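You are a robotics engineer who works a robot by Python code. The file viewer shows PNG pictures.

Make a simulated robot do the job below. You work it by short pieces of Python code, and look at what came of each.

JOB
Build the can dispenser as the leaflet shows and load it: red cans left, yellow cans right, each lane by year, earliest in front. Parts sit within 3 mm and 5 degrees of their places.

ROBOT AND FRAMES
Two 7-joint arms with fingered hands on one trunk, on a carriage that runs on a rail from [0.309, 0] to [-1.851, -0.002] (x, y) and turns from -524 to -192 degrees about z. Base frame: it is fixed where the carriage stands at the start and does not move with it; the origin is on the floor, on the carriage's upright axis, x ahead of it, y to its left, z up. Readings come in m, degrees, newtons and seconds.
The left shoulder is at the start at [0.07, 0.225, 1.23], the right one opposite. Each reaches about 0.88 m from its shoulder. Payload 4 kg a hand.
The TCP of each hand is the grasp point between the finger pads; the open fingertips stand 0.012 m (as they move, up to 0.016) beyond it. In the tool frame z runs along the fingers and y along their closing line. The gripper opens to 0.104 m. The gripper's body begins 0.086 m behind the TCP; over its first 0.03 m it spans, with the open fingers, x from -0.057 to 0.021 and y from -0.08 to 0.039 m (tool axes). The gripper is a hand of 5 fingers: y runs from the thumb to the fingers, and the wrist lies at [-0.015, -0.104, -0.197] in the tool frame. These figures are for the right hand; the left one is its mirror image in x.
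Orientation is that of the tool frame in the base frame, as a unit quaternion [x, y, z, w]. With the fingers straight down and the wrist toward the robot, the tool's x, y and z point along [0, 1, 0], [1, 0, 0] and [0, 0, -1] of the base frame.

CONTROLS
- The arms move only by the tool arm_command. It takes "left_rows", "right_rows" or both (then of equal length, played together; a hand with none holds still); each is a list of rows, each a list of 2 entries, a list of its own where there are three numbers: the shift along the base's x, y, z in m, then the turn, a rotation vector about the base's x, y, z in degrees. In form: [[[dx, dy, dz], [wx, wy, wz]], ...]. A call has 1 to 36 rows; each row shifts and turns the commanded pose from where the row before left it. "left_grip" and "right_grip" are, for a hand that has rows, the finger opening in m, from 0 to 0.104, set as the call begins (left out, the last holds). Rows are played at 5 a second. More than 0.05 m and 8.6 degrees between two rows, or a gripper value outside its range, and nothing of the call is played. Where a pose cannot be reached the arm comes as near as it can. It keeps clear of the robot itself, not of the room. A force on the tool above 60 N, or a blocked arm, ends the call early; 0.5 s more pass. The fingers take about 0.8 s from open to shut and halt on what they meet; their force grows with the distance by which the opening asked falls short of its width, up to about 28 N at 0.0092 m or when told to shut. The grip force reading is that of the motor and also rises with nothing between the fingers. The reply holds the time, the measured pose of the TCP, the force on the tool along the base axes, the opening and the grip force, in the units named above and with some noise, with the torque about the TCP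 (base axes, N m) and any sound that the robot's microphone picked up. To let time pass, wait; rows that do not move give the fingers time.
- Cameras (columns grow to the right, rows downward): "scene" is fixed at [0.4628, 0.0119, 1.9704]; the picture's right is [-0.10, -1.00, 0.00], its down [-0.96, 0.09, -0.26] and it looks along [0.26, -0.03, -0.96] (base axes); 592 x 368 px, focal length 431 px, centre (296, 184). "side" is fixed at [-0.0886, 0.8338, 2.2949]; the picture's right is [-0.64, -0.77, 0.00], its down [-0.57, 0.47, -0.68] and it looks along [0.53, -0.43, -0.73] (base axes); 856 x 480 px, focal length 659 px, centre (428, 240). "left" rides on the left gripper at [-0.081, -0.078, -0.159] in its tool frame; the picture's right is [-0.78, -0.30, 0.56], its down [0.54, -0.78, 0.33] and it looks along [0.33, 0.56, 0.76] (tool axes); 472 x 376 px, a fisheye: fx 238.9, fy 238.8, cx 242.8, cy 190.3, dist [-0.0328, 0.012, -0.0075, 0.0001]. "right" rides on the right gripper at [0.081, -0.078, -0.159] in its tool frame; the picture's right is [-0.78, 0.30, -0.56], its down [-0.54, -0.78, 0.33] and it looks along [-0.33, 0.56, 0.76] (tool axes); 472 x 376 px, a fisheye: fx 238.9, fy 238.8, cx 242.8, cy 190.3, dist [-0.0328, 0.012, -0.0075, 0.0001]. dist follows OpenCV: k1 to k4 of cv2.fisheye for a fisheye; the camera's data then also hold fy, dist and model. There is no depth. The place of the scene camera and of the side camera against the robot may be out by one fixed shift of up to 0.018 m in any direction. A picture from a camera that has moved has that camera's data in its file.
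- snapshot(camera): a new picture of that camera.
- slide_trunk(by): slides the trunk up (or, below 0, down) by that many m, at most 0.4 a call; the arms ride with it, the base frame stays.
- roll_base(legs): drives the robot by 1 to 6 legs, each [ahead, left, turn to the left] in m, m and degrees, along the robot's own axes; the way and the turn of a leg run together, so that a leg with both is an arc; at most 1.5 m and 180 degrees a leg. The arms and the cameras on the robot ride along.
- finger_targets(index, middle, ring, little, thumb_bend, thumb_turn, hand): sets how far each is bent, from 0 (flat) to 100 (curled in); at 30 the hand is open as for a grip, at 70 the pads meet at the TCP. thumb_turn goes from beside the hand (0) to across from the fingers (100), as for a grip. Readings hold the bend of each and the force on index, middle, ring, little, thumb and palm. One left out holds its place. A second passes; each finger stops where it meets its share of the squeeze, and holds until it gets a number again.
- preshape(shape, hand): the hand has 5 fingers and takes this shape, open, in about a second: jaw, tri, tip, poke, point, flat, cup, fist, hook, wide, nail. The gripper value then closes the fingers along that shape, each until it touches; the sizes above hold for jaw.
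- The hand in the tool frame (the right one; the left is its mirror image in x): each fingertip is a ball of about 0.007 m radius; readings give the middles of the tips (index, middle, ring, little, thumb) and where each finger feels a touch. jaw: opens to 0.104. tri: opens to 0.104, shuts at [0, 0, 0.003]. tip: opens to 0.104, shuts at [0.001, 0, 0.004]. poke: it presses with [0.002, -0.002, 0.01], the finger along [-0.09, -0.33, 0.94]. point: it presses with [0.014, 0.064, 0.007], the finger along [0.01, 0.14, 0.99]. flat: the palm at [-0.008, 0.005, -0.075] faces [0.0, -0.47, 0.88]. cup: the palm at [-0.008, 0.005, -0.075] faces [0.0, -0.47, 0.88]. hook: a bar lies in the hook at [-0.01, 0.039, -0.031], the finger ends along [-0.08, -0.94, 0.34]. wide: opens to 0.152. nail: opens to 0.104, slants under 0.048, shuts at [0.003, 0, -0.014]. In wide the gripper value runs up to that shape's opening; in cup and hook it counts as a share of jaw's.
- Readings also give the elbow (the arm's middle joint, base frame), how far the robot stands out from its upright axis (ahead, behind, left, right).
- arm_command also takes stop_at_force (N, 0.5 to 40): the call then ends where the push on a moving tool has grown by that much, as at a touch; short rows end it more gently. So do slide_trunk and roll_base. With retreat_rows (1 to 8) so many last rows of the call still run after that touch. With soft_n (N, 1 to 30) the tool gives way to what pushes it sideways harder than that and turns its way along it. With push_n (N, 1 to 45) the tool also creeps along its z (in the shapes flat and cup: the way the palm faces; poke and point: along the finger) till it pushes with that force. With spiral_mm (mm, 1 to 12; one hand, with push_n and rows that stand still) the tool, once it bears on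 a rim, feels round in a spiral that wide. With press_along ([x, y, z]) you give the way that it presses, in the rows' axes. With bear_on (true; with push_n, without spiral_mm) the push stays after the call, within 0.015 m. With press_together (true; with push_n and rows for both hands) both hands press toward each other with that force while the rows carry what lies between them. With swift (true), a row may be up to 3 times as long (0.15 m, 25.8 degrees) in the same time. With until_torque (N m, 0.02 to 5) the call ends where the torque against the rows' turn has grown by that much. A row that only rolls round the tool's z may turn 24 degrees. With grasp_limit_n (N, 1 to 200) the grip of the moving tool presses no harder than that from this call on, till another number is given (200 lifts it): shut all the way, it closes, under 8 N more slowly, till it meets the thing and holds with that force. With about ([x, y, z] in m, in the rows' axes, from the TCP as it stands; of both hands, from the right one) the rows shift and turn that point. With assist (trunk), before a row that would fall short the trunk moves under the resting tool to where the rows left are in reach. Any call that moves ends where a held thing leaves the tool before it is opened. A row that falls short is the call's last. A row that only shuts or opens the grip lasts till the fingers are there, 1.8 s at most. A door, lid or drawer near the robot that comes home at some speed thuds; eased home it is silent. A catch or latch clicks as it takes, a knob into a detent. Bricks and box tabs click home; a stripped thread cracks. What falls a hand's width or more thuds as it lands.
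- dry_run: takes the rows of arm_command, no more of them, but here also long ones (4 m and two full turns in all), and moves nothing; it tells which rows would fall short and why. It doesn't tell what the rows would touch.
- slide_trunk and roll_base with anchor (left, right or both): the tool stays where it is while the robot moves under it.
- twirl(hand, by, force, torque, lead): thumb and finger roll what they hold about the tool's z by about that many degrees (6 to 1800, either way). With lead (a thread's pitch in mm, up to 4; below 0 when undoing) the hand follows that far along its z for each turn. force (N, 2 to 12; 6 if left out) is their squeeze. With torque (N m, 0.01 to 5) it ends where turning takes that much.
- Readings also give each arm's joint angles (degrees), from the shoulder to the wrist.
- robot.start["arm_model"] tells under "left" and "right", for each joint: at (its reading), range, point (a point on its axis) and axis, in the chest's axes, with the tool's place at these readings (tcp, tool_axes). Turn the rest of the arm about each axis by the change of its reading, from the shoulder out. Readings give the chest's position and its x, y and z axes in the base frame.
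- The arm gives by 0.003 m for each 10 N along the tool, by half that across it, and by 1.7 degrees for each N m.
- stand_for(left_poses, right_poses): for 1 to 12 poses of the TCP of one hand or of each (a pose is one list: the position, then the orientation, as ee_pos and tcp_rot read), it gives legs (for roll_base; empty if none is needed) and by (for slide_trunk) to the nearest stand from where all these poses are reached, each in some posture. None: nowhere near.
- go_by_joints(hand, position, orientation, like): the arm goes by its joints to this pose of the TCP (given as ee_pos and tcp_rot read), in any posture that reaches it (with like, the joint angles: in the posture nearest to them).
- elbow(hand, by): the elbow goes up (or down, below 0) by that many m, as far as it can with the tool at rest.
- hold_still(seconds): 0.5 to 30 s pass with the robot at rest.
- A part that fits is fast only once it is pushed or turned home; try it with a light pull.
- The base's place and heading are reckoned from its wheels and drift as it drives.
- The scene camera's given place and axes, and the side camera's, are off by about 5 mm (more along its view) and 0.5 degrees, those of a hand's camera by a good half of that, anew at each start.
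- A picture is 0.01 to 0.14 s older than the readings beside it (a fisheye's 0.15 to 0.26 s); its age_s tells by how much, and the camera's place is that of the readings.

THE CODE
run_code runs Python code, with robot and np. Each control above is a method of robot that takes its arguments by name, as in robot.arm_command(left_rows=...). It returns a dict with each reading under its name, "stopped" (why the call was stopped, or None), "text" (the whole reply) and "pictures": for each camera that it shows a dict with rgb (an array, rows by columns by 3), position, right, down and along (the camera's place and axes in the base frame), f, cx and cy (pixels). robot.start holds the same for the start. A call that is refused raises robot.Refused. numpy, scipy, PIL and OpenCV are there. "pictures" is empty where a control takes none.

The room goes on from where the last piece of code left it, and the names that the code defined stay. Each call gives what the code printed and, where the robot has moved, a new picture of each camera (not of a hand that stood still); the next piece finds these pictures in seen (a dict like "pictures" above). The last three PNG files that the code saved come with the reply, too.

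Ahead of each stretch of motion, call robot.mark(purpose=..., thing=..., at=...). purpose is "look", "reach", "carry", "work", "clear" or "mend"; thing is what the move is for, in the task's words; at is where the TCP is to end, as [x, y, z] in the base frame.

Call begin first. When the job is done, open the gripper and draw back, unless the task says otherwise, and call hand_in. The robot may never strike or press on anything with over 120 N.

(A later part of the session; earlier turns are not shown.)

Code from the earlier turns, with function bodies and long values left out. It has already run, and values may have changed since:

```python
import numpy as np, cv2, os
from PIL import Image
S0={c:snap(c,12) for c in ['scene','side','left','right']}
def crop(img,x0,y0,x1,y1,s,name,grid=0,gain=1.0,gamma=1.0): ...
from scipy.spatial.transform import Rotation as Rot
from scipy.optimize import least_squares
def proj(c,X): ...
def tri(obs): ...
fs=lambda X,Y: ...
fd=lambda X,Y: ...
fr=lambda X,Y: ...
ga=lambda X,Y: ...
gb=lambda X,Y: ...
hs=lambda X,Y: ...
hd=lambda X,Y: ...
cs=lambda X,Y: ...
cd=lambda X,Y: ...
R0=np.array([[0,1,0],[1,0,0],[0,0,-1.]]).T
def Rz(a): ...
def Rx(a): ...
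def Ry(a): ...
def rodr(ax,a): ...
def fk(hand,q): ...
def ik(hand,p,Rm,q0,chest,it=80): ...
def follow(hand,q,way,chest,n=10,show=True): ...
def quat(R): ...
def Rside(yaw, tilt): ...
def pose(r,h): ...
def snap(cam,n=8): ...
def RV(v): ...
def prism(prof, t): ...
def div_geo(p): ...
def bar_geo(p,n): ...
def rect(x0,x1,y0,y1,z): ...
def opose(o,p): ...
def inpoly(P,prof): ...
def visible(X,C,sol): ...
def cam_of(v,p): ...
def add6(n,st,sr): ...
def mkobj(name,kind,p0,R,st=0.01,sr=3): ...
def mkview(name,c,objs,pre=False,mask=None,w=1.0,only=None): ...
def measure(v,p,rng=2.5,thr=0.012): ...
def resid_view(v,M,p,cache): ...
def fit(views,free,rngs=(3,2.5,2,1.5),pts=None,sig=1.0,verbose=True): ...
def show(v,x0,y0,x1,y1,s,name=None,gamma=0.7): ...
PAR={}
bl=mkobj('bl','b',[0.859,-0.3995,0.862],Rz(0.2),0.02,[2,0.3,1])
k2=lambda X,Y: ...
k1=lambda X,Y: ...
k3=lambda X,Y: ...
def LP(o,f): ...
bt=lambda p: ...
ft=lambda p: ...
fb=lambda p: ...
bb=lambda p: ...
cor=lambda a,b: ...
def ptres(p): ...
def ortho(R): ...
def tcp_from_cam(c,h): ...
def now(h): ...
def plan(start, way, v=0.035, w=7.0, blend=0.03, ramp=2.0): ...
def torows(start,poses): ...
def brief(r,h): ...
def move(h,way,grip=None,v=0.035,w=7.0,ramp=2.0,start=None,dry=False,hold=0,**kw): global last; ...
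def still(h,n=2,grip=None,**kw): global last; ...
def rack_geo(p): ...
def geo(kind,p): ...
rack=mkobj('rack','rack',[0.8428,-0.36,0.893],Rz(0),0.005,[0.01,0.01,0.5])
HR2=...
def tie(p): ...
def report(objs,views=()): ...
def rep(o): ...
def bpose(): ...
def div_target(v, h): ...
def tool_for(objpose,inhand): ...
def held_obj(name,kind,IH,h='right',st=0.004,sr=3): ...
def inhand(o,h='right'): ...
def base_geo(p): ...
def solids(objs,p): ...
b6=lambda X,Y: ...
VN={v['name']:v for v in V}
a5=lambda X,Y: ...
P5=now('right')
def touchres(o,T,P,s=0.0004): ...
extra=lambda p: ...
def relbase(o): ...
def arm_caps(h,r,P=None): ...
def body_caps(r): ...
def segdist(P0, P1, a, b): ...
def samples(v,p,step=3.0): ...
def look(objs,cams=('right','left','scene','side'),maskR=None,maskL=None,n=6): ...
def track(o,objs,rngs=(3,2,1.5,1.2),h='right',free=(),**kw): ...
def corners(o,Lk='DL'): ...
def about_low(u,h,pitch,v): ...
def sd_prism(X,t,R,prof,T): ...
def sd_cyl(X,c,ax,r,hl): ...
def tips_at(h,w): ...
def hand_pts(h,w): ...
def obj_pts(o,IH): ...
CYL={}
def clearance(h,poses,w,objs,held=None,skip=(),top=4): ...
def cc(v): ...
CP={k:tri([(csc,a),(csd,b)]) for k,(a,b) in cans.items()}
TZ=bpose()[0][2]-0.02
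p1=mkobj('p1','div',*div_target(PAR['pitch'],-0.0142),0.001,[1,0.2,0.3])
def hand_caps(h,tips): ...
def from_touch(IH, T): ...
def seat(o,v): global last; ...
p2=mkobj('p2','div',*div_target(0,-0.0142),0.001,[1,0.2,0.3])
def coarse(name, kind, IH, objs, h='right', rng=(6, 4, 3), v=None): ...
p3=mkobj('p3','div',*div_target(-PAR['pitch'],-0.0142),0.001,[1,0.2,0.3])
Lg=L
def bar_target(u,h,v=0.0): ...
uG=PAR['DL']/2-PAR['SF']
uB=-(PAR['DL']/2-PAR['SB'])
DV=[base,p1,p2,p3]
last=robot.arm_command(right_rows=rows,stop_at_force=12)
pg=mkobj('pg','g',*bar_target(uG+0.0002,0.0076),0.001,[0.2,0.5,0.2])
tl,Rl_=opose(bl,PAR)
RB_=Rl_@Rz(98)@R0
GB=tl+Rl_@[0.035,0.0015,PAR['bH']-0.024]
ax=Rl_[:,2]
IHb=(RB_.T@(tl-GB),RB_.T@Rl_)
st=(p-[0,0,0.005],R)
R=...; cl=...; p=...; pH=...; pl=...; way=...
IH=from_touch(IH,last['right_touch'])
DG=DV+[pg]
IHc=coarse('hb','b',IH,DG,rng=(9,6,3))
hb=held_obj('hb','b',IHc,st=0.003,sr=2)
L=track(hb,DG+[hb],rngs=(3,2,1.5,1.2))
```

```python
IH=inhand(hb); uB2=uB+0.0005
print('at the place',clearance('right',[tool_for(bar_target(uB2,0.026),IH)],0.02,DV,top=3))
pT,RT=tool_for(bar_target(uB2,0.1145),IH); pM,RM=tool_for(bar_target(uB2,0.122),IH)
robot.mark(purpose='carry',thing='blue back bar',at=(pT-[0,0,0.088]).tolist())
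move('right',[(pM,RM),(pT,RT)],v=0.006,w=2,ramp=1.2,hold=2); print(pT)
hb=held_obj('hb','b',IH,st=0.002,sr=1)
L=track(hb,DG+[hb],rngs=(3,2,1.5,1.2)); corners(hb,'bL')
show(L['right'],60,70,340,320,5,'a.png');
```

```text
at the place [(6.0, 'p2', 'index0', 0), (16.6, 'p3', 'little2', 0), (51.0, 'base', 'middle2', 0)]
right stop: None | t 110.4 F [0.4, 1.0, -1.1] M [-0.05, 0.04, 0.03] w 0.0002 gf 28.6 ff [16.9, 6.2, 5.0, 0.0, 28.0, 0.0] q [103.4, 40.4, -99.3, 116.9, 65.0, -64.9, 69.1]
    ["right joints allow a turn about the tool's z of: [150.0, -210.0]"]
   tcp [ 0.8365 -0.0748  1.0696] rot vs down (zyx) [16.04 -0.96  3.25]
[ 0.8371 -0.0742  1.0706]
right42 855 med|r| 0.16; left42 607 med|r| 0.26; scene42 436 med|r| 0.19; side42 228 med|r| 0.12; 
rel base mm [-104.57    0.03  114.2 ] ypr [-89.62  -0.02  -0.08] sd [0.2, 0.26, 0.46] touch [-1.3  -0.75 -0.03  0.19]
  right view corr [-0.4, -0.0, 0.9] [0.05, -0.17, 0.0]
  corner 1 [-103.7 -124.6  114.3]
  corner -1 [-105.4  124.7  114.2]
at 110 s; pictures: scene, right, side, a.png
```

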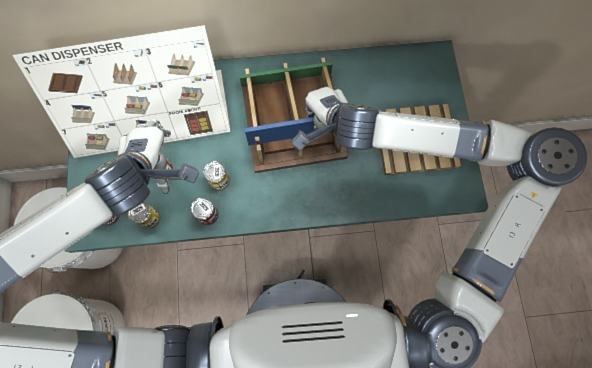

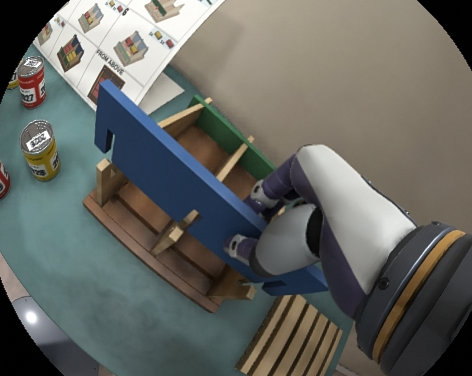

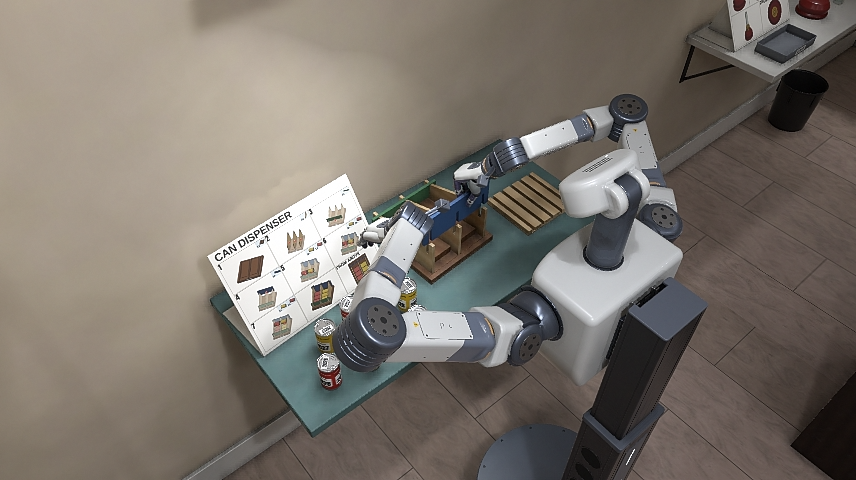

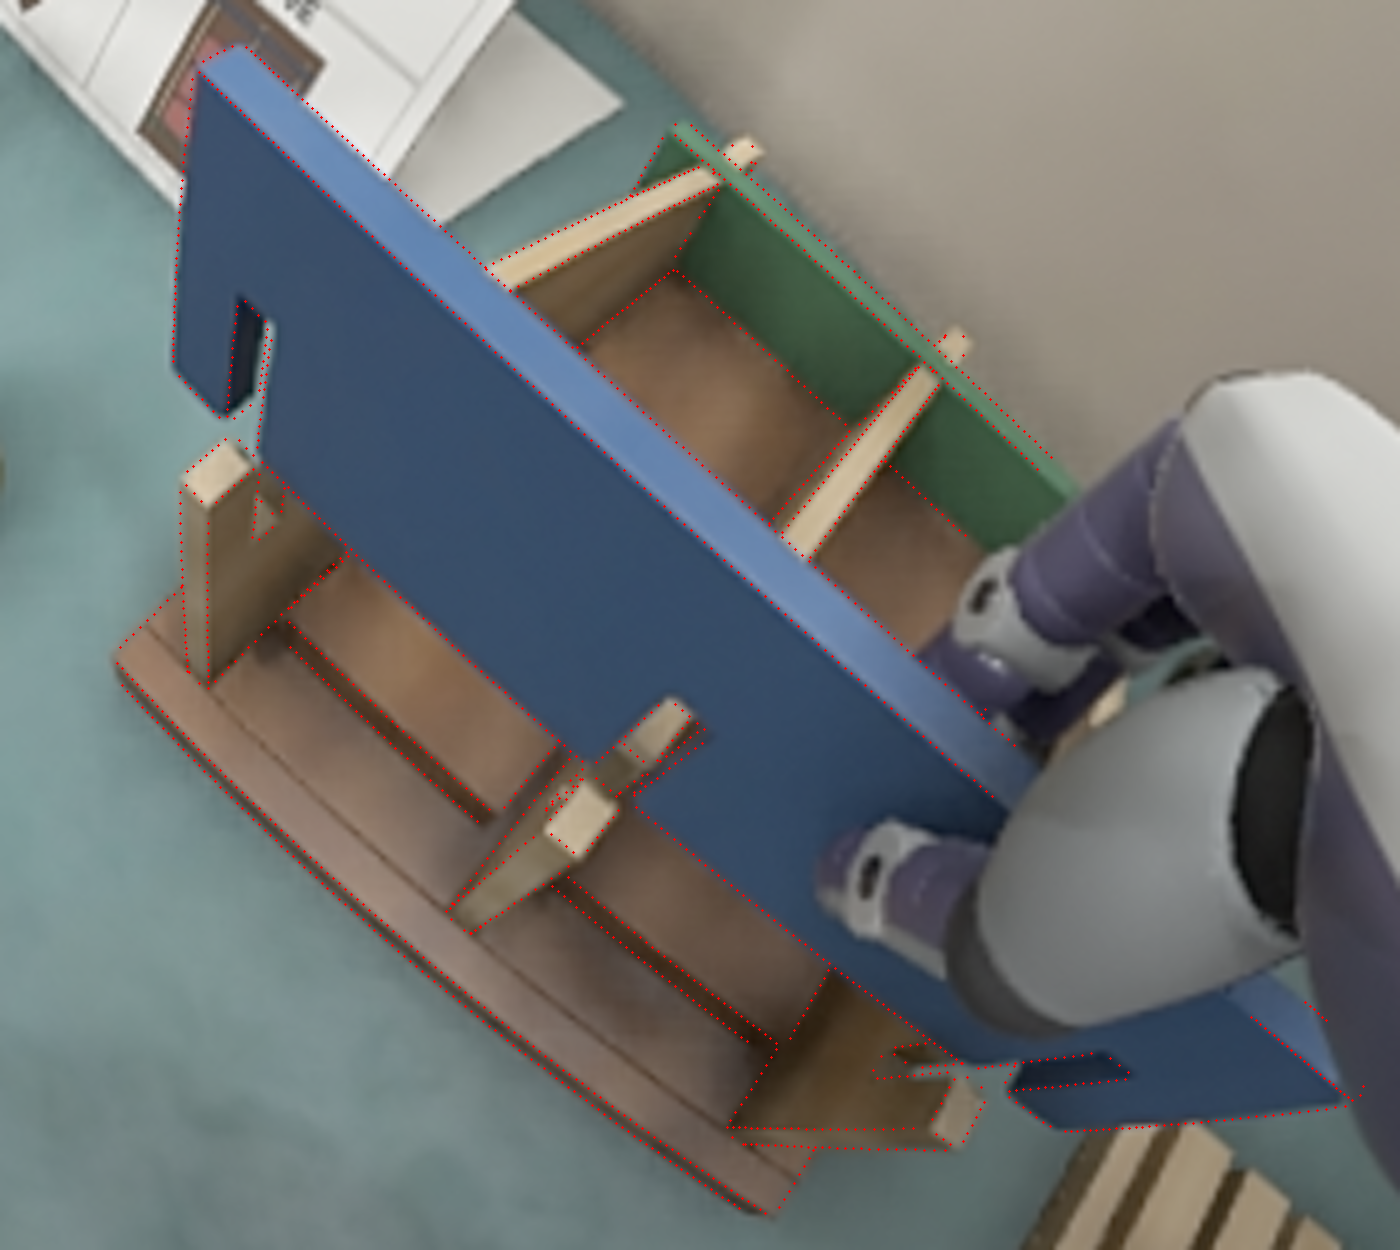

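```python
IH=inhand(hb)
seq=[bar_target(uB2,h) for h in np.r_[0.111,np.arange(0.107,0.054,-0.004)]]
robot.mark(purpose='work',thing='blue back bar',at=tool_for(bar_target(uB2,0.026),IH)[0].tolist())
rows=torows(now('right'),[tool_for(s,IH) for s in seq])+[[[0,0,0],[0,0,0]]]
last=robot.arm_command(right_rows=rows,stop_at_force=5); brief(last,'right')
IHc=coarse('hb','b',IH,DG,rng=(3,4.5,1.5))
hb=held_obj('hb','b',IHc,st=0.002,sr=1)
L=track(hb,DG+[hb],rngs=(2.5,2,1.5,1.2)); corners(hb,'bL')
show(L['right'],60,70,340,320,5,'a.png');
```

```text
right stop: None | t 113.8 F [0.0, -0.5, -1.7] M [-0.03, -0.01, -0.02] w 0.0002 gf 28.4 ff [17.9, 6.2, 4.7, 0.0, 28.6, 0.1] q [97.2, 39.9, -102.9, 117.1, 55.5, -62.0, 73.8]
    ["right joints allow a turn about the tool's z of: [120.0, -210.0]"]
   tcp [ 0.8361 -0.0756  1.0123] rot vs down (zyx) [15.46 -1.01  3.19]
coarse [ 0.16  1.04 -0.62 -2.76 -0.34  1.27] -0.262 -0.2478
right44 876 med|r| 0.16; left44 565 med|r| 0.26; scene44 433 med|r| 0.19; side44 217 med|r| 0.13; 
rel base mm [-104.78   -1.27   57.86] ypr [-90.36  -0.1   -0.09] sd [0.22, 0.43, 0.51] touch [ 0.8  -1.02 -0.4   0.32]
  right view corr [0.2, 0.6, 0.5] [0.11, -0.17, 0.03]
  corner 1 [-105.6 -125.9   58.1]
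  corner -1 [-104.   123.4   57.6]
at 114 s; pictures: scene, right, side, a.png
```

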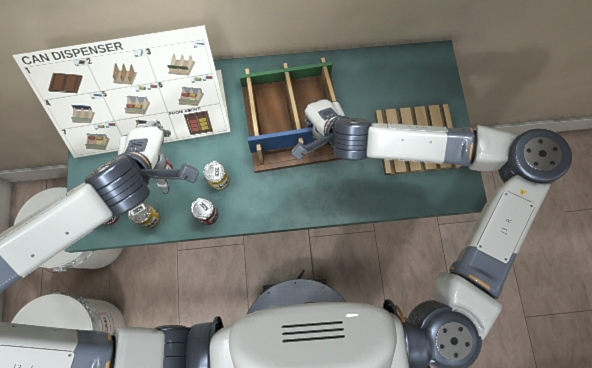

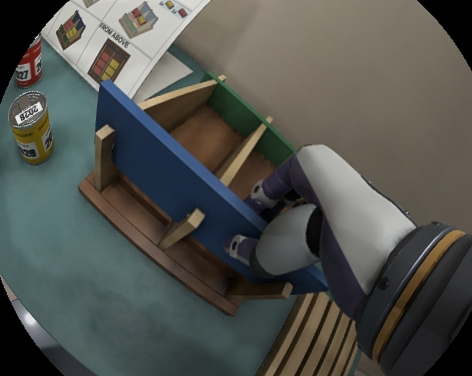

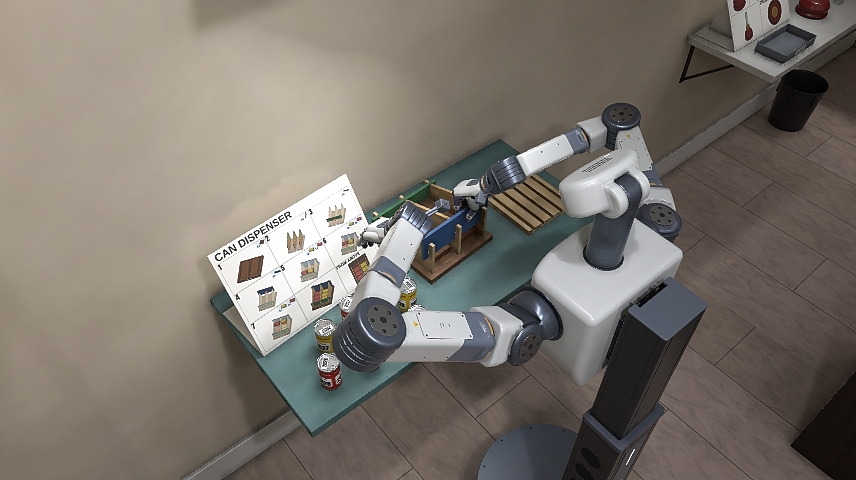

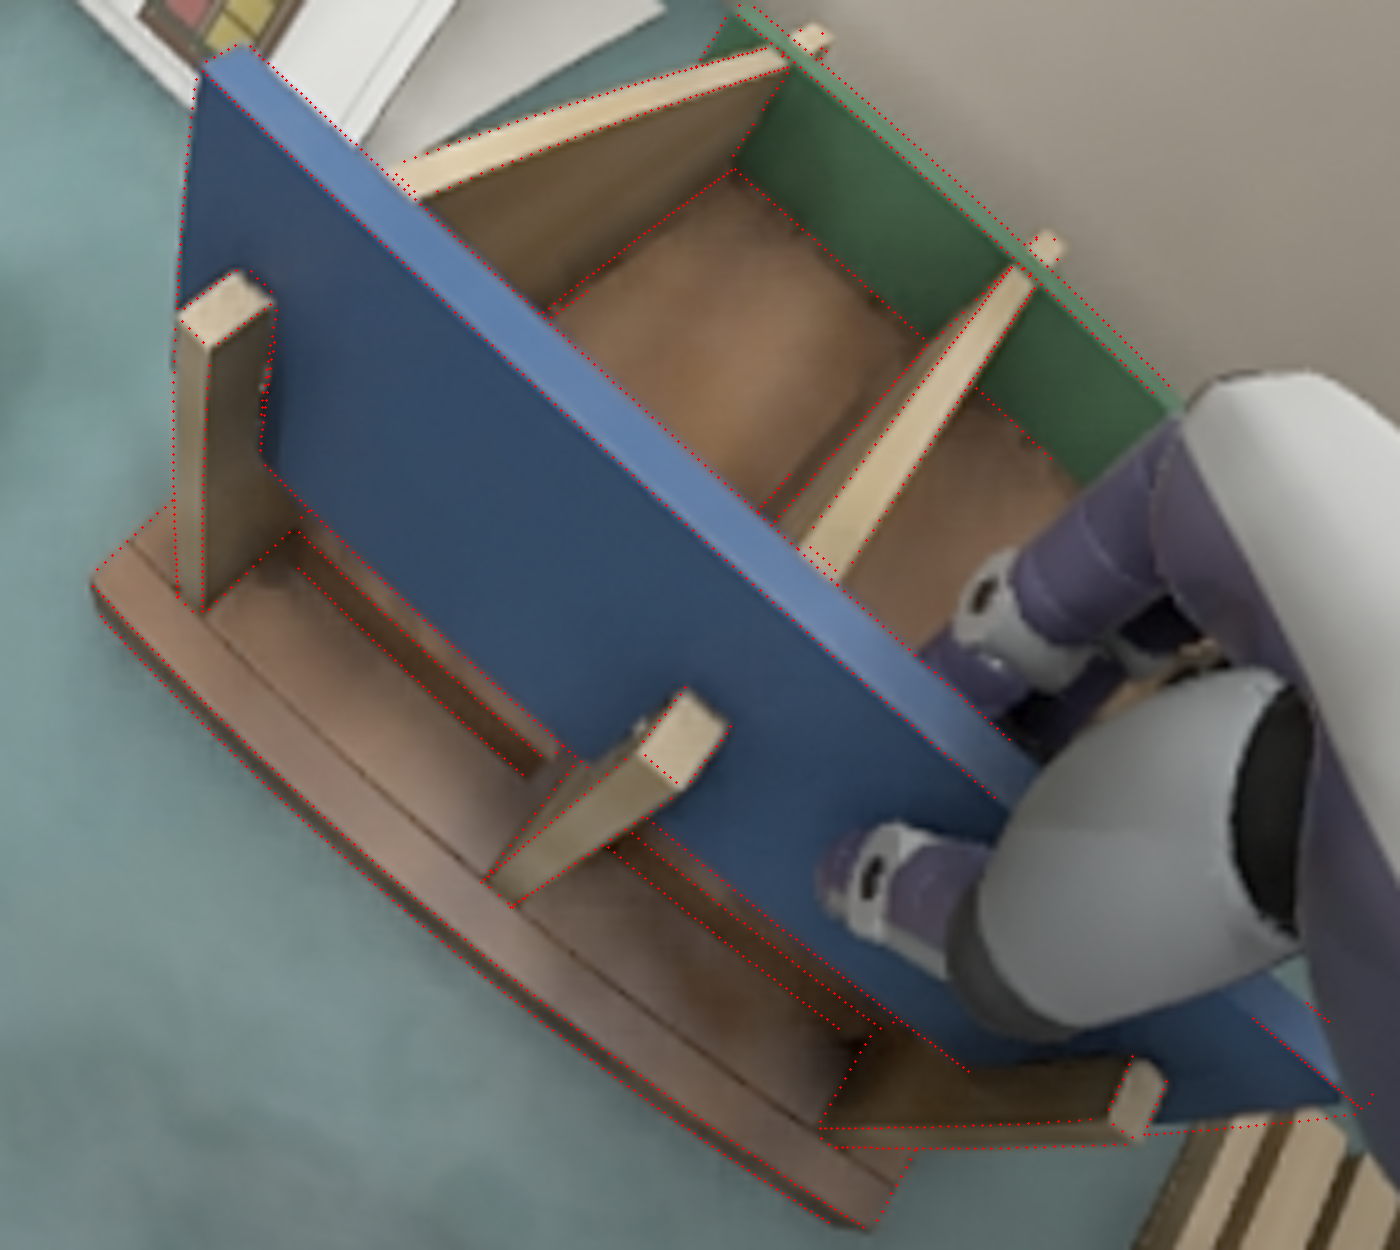

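```python
IH=inhand(hb)
rows=[[[0.0,0.0003,-0.004],[0,0,0.1]]]*2+[[[0,0,-0.004],[0,0,0]]]*5+[[[0,0,-0.0025],[0,0,0]]]*4
last=robot.arm_command(right_rows=rows,stop_at_force=10); brief(last,'right')
hb=held_obj('hb','b',IH,st=0.002,sr=1)
L=track(hb,DG+[hb],rngs=(4,3,2,1.5,1.2)); corners(hb,'bL')
show(L['right'],60,70,340,320,5,'a.png'); show(L['left'],270,0,472,210,6,'b.png');
```

```text
right stop: stopped in row 11 (right hand): the force on the tool changed by as much as was asked; the commanded pose now lies on the row's line, as far along as the tool got | t 116.7 F [1.3, 0.3, 0.7] M [-0.04, 0.01, -0.07] w 0.0002 gf 27.9 ff [19.3, 6.6, 4.8, 0.1, 30.0, 0.1] q [93.9, 39.3, -104.7, 116.5, 50.0, -60.4, 76.4]
    ["right joints allow a turn about the tool's z of: [120.0, -210.0]", "stopped in row 11 (right hand): the force on the tool changed by as much as was asked; the commanded pose now lies on the row's line, as far along as the tool got"]
   tcp [ 0.8364 -0.0729  0.9817] rot vs down (zyx) [15.38 -1.38  3.15]
right45 943 med|r| 0.18; left45 539 med|r| 0.28; scene45 425 med|r| 0.22; side45 206 med|r| 0.14; 
rel base mm [-104.13   -0.54   26.9 ] ypr [-90.51  -0.78   0.47] sd [0.22, 0.35, 0.48] touch [-0.64  0.04  0.39  0.88]
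  right view corr [0.6, -1.2, 0.1] [0.06, -0.17, -0.0]
  corner 1 [-105.2 -125.2   28.6]
  corner -1 [-103.   124.1   25.2]
at 117 s; pictures: scene, right, side, a.png, b.png
```

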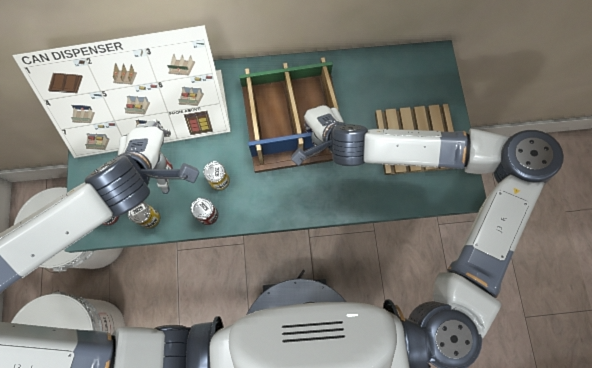

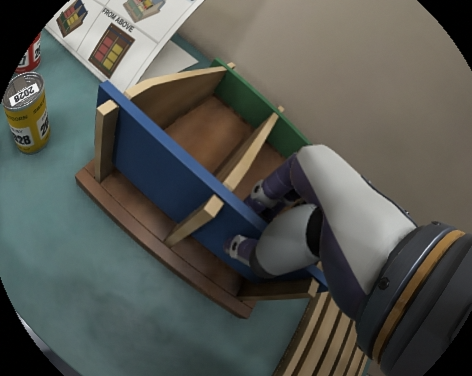

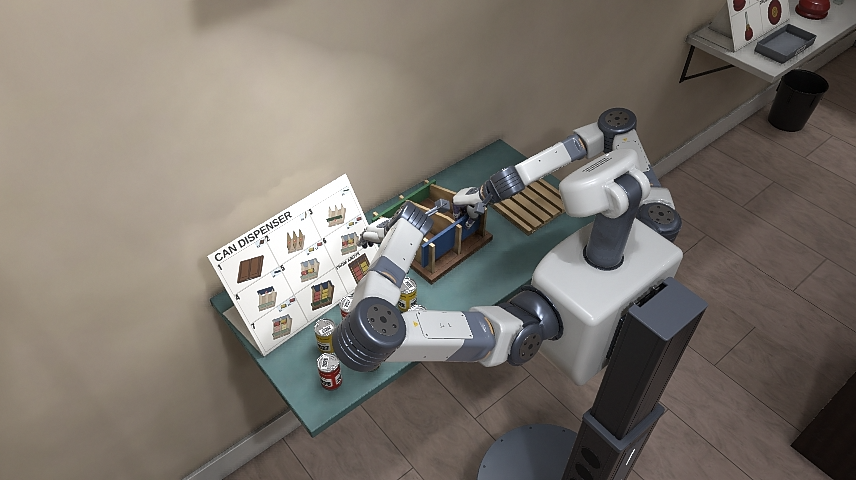

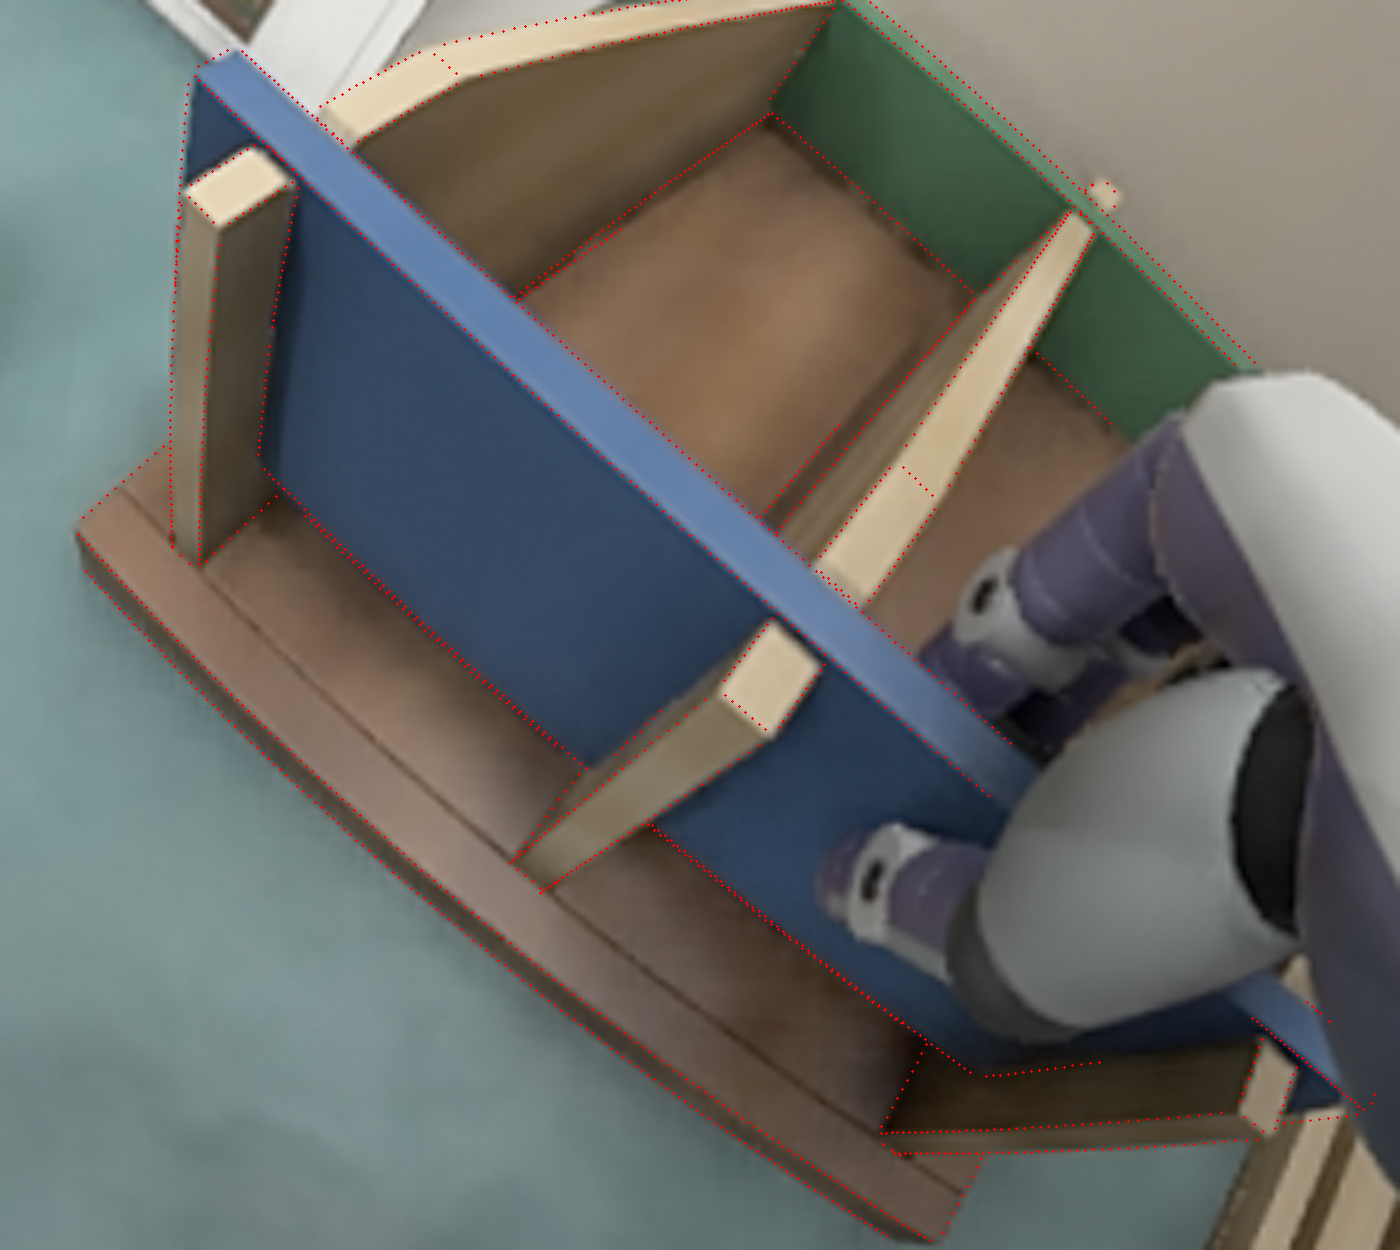

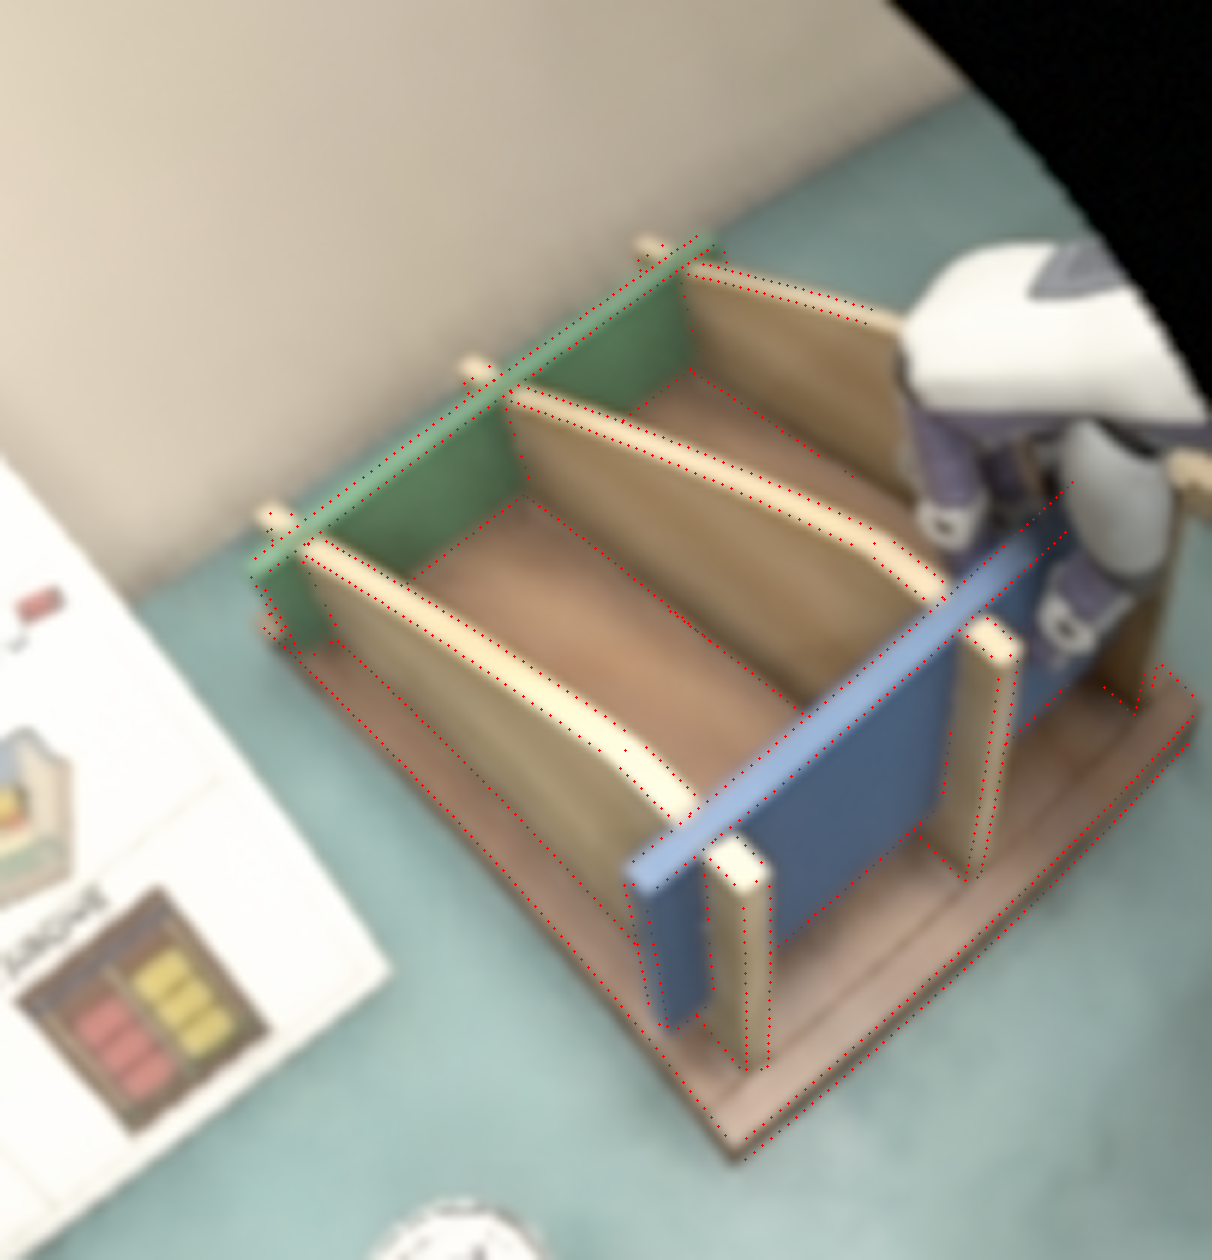

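```python
pb=mkobj('pb','b',*bar_target(uB+0.0005,0.0262),0.001,[0.2,0.5,0.2]); FR=DG+[pb]
def can_samples(c,cen,ax,r,hl,others=(),sol=(),caps=(),mask=None):
    e1=np.cross(ax,[0.3,0.5,0.8]); e1/=np.linalg.norm(e1); e2=np.cross(ax,e1); C=c['position']; out=[]
    d=C-cen; a=d@ax; dp=d-a*ax; D=np.linalg.norm(dp); ph=np.arctan2(dp@e2,dp@e1); dl=np.arccos(min(r/D,1))
    for s in (1,-1):
        for t in np.linspace(0,2*np.pi,40,endpoint=False):
            n=np.cos(t)*e1+np.sin(t)*e2; side=(n@dp>r); cap=(s*a>hl)
            if side!=cap: out.append((s,t,0))
        for f in np.linspace(-0.85,0.85,12): out.append((f,ph+s*dl,1))
    out=np.array(out); X,dX=can_pts(out,cen,ax,r,hl); ok=np.ones(len(X),bool); Cs=np.tile(C,(len(X),1))
    for (c2,a2,r2,h2) in others: 
        for s in np.linspace(0.002,0.25,60):
            dd=(C-X)/np.linalg.norm(C-X,axis=1)[:,None]; ok&=sd_cyl(X+dd*s,c2,a2,r2,h2)>0.002
    if sol: ok&=visible(X,C,sol)
    for a_,b_,rr in caps: ok&=segdist(X,Cs,a_,b_)>rr+0.003
    uv=proj(c,X)
    if mask is not None:
        H,W=mask.shape; ok&=(uv[:,0]>2)&(uv[:,0]<W-3)&(uv[:,1]>2)&(uv[:,1]<H-3); ok[ok]=mask[uv[ok,1].round().astype(int),uv[ok,0].round().astype(int)]>0
    return out[ok]
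def can_pts(S,cen,ax,r,hl):
    e1=np.cross(ax,[0.3,0.5,0.8]); e1/=np.linalg.norm(e1); e2=np.cross(ax,e1)
    n=np.cos(S[:,1:2])*e1+np.sin(S[:,1:2])*e2; X=cen+S[:,0:1]*hl*ax+r*n
    return X,np.where(S[:,2:3]>0,ax,np.cross(ax,n))
def edge_find(im,uv,tg,rng):
    s=np.arange(-rng-1,rng+1.01,0.25); n=np.c_[-tg[:,1],tg[:,0]]
    G=uv[:,None,None,:]+s[None,:,None,None]*n[:,None,None,:]+np.array([-0.7,0,0.7])[None,None,:,None]*tg[:,None,None,:]
    pr=np.stack([cv2.remap(im[...,k].astype(np.float32),G[...,0].reshape(len(uv),-1).astype(np.float32),G[...,1].reshape(len(uv),-1).astype(np.float32),cv2.INTER_CUBIC).reshape(len(uv),len(s),3).mean(2) for k in range(3)],-1)
    g=np.linalg.norm(pr[:,4:]-pr[:,:-4],axis=2)/np.sqrt(3); ss=s[2:-2]
    pk=(g[:,1:-1]>=g[:,:-2])&(g[:,1:-1]>g[:,2:])&(g[:,1:-1]>0.015)
    score=np.where(pk,np.sqrt(g[:,1:-1])*np.exp(-0.5*(ss[1:-1]/(0.55*rng))**2),0); j=score.argmax(1)+1; ok=score.max(1)>0; i=np.arange(len(uv))
    a,b,c_=g[i,j-1],g[i,j],g[i,j+1]; off=ss[j]+0.25*0.5*(a-c_)/np.minimum(a-2*b+c_,-1e-9)
    return uv+off[:,None]*n,n,ok
names=list(CP); Z=np.array([0,0,1.])
x=np.r_[np.concatenate([CP[k][0][:2] for k in names]),0.027,0.085,TZ]
views=[VN['sc0'],VN['sd1'],VN['r0'],VN['r5'],VN['l2'],L['right'],Lg['right']]
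def cyl_of(x,i): return (np.array([x[2*i],x[2*i+1],x[-1]+x[-2]/2]),Z,x[-3],x[-2]/2)
for rng in (3,2.5,2,1.5):
    M=[]
    for v in views:
        c=cam_of(v,PAR); sol=solids(v['objs'],PAR)
        for i in range(6):
            S=can_samples(c,*cyl_of(x,i),others=[cyl_of(x,j) for j in range(6) if j!=i],sol=sol,caps=v.get('caps',()),mask=v['mask'])
            if len(S)<3: continue
            X,dX=can_pts(S,*cyl_of(x,i)); uv=proj(c,X); tg=proj(c,X+1e-4*dX)-uv; tg/=np.linalg.norm(tg,axis=1)[:,None]
            m,n,ok=edge_find(v['im'],uv,tg,rng); M.append((c,i,S[ok],m[ok],n[ok]))
    f=lambda x:np.concatenate([((proj(c,can_pts(S,*cyl_of(x,i))[0])-m)*n).sum(1) for c,i,S,m,n in M if len(S)])
    x=least_squares(f,x,loss='cauchy',f_scale=0.5,x_scale=1e-3).x
print(np.median(np.abs(f(x))),{k:x[2*i:2*i+2] for i,k in enumerate(names)},'r,h,table',x[-3:])
CR,CH,CZ=x[-3:]
for i,k in enumerate(names): CYL[k]=cyl_of(x,i)
def showcans(v,x0,y0,x1,y1,s,name,cyls=None):
    big=crop(v['c'],x0,y0,x1,y1,s,None,gamma=0.8); c=cam_of(v,PAR)
    for cy in (cyls or CYL.values()):
        for u in proj(c,can_pts(can_samples(c,*cy),*cy)[0]): cv2.circle(big,(int((u[0]-x0+0.5)*s),int((u[1]-y0+0.5)*s)),2,(255,0,255),-1)
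    Image.fromarray(big).save(name)
showcans(VN['r5'],90,0,270,160,7,'a.png'); showcans(VN['sd1'],300,265,440,400,8,'b.png')
```

```text
0.3545148441853613 {'R27': array([0.8223, 0.3256]), 'Y27': array([0.8011, 0.4146]), 'R28': array([0.7129, 0.4654]), 'Y29': array([0.6937, 0.3609]), 'Y28': array([0.777, 0.177]), 'R29': array([0.6886, 0.2113])} r,h,table [0.0252 0.0878 0.8753]
at 117 s; pictures: a.png, b.png
```

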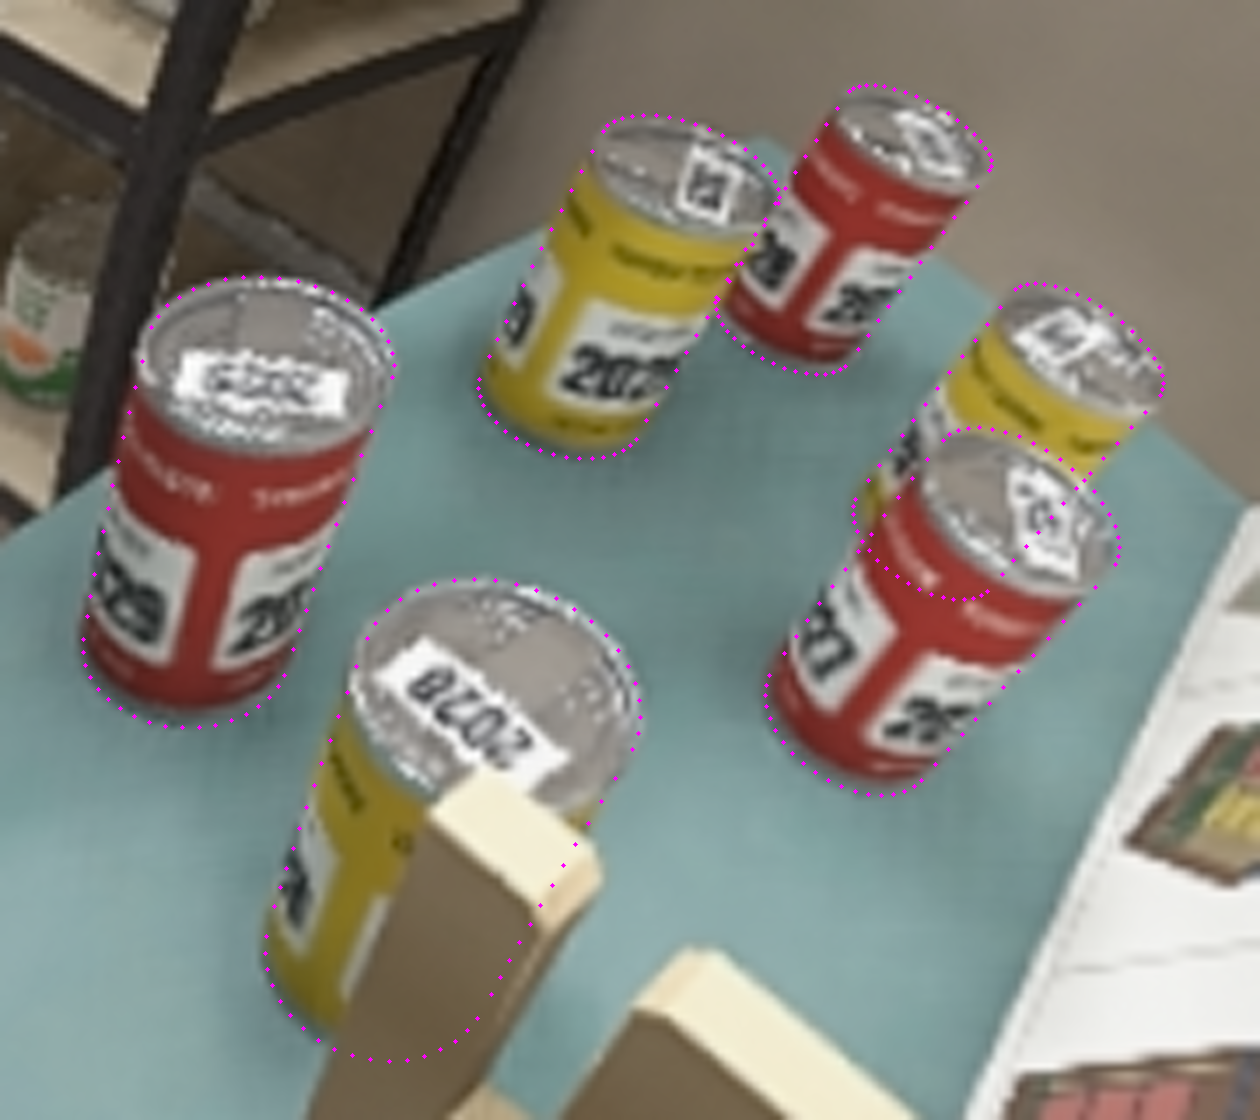

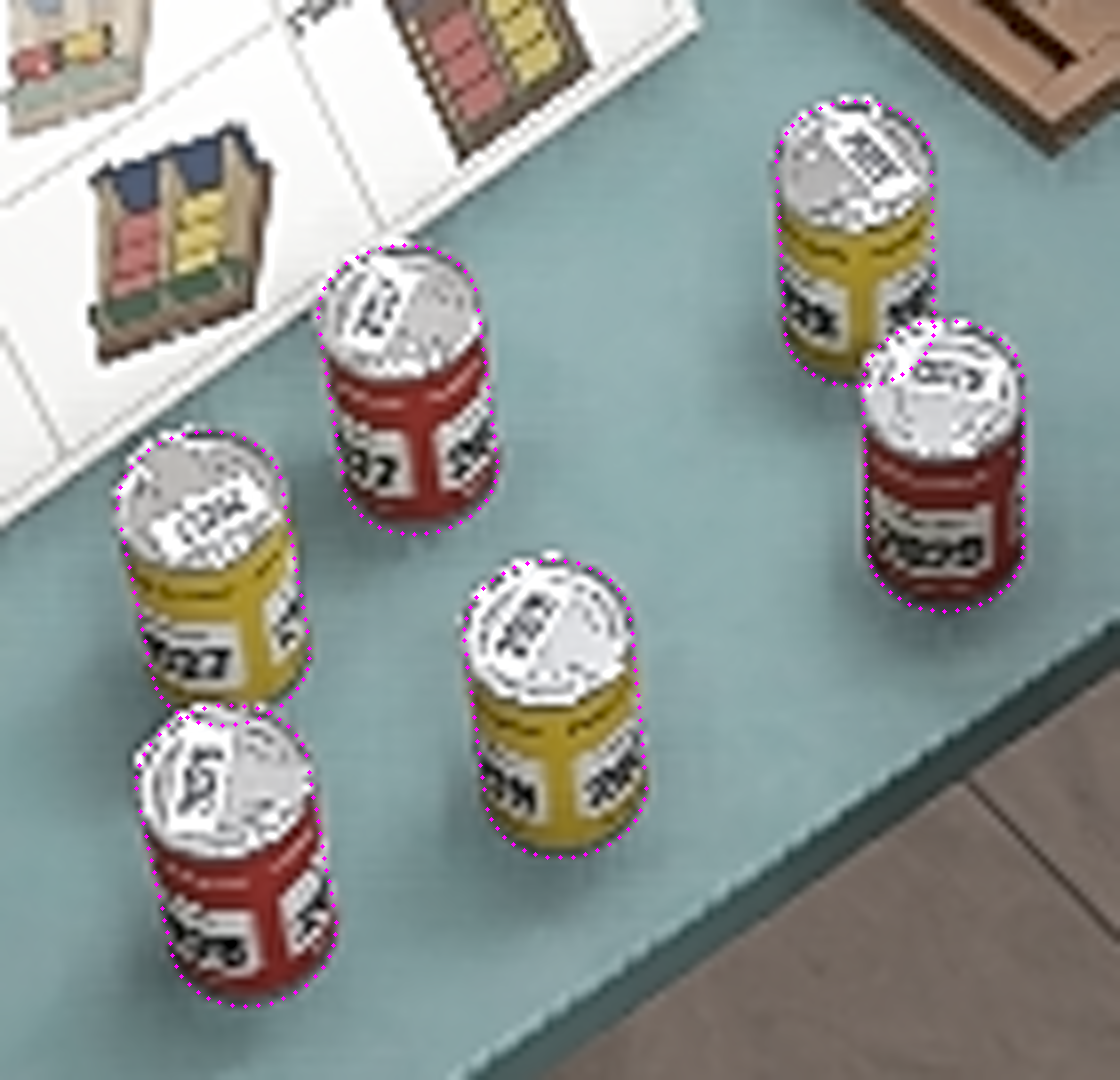

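```python
def drawcaps(v,caps,x0,y0,x1,y1,s):
    big=crop(v['c'],x0,y0,x1,y1,s,None,gamma=0.8); c=cam_of(v,PAR); m=np.zeros(big.shape[:2],np.uint8)
    for a,b,rr in caps:
        for t in np.linspace(0,1,12):
            X=a+(b-a)*t; u=proj(c,X)[0]; d=np.linalg.norm(X-c['position'])
            cv2.circle(m,(int((u[0]-x0+0.5)*s),int((u[1]-y0+0.5)*s)),int(rr/d*c['f']*s),255,-1)
        ua,ub=proj(c,[a,b]); cv2.line(big,(int((ua[0]-x0+0.5)*s),int((ua[1]-y0+0.5)*s)),(int((ub[0]-x0+0.5)*s),int((ub[1]-y0+0.5)*s)),(0,255,0),1)
    cv2.drawContours(big,cv2.findContours(m,cv2.RETR_LIST,cv2.CHAIN_APPROX_NONE)[0],-1,(255,0,0),1); return big
def caps_at(h,P,tips): return [(P[0]+P[1]@a,P[0]+P[1]@b,rr) for a,b,rr in hand_caps(h,tips)]
t5=[[0.0063,0.0075,0.004],[-0.0097,0.0069,0.003],[-0.027,0.0058,0.0],[-0.0418,0.0034,-0.0126],[0.0003,-0.0105,0.0022]]
A=drawcaps(VN['l5'],caps_at('right',P5,t5),290,0,400,125,8)
B=drawcaps(VN['sd1'],caps_at('right',pose(robot.start,'right'),robot.start['right_fingertips']),545,160,620,230,14)
vv=dict(VN['sd1']); vv['c']=S0['side']
B=drawcaps(vv,caps_at('right',pose(robot.start,'right'),robot.start['right_fingertips']),545,160,620,230,14)
C=drawcaps(vv,caps_at('left',pose(robot.start,'left'),robot.start['left_fingertips']),435,280,560,350,10)
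Image.fromarray(A).save('a.png'); Image.fromarray(B).save('b.png'); Image.fromarray(C).save('c.png')
```

```text
at 117 s; pictures: a.png, b.png, c.png
```

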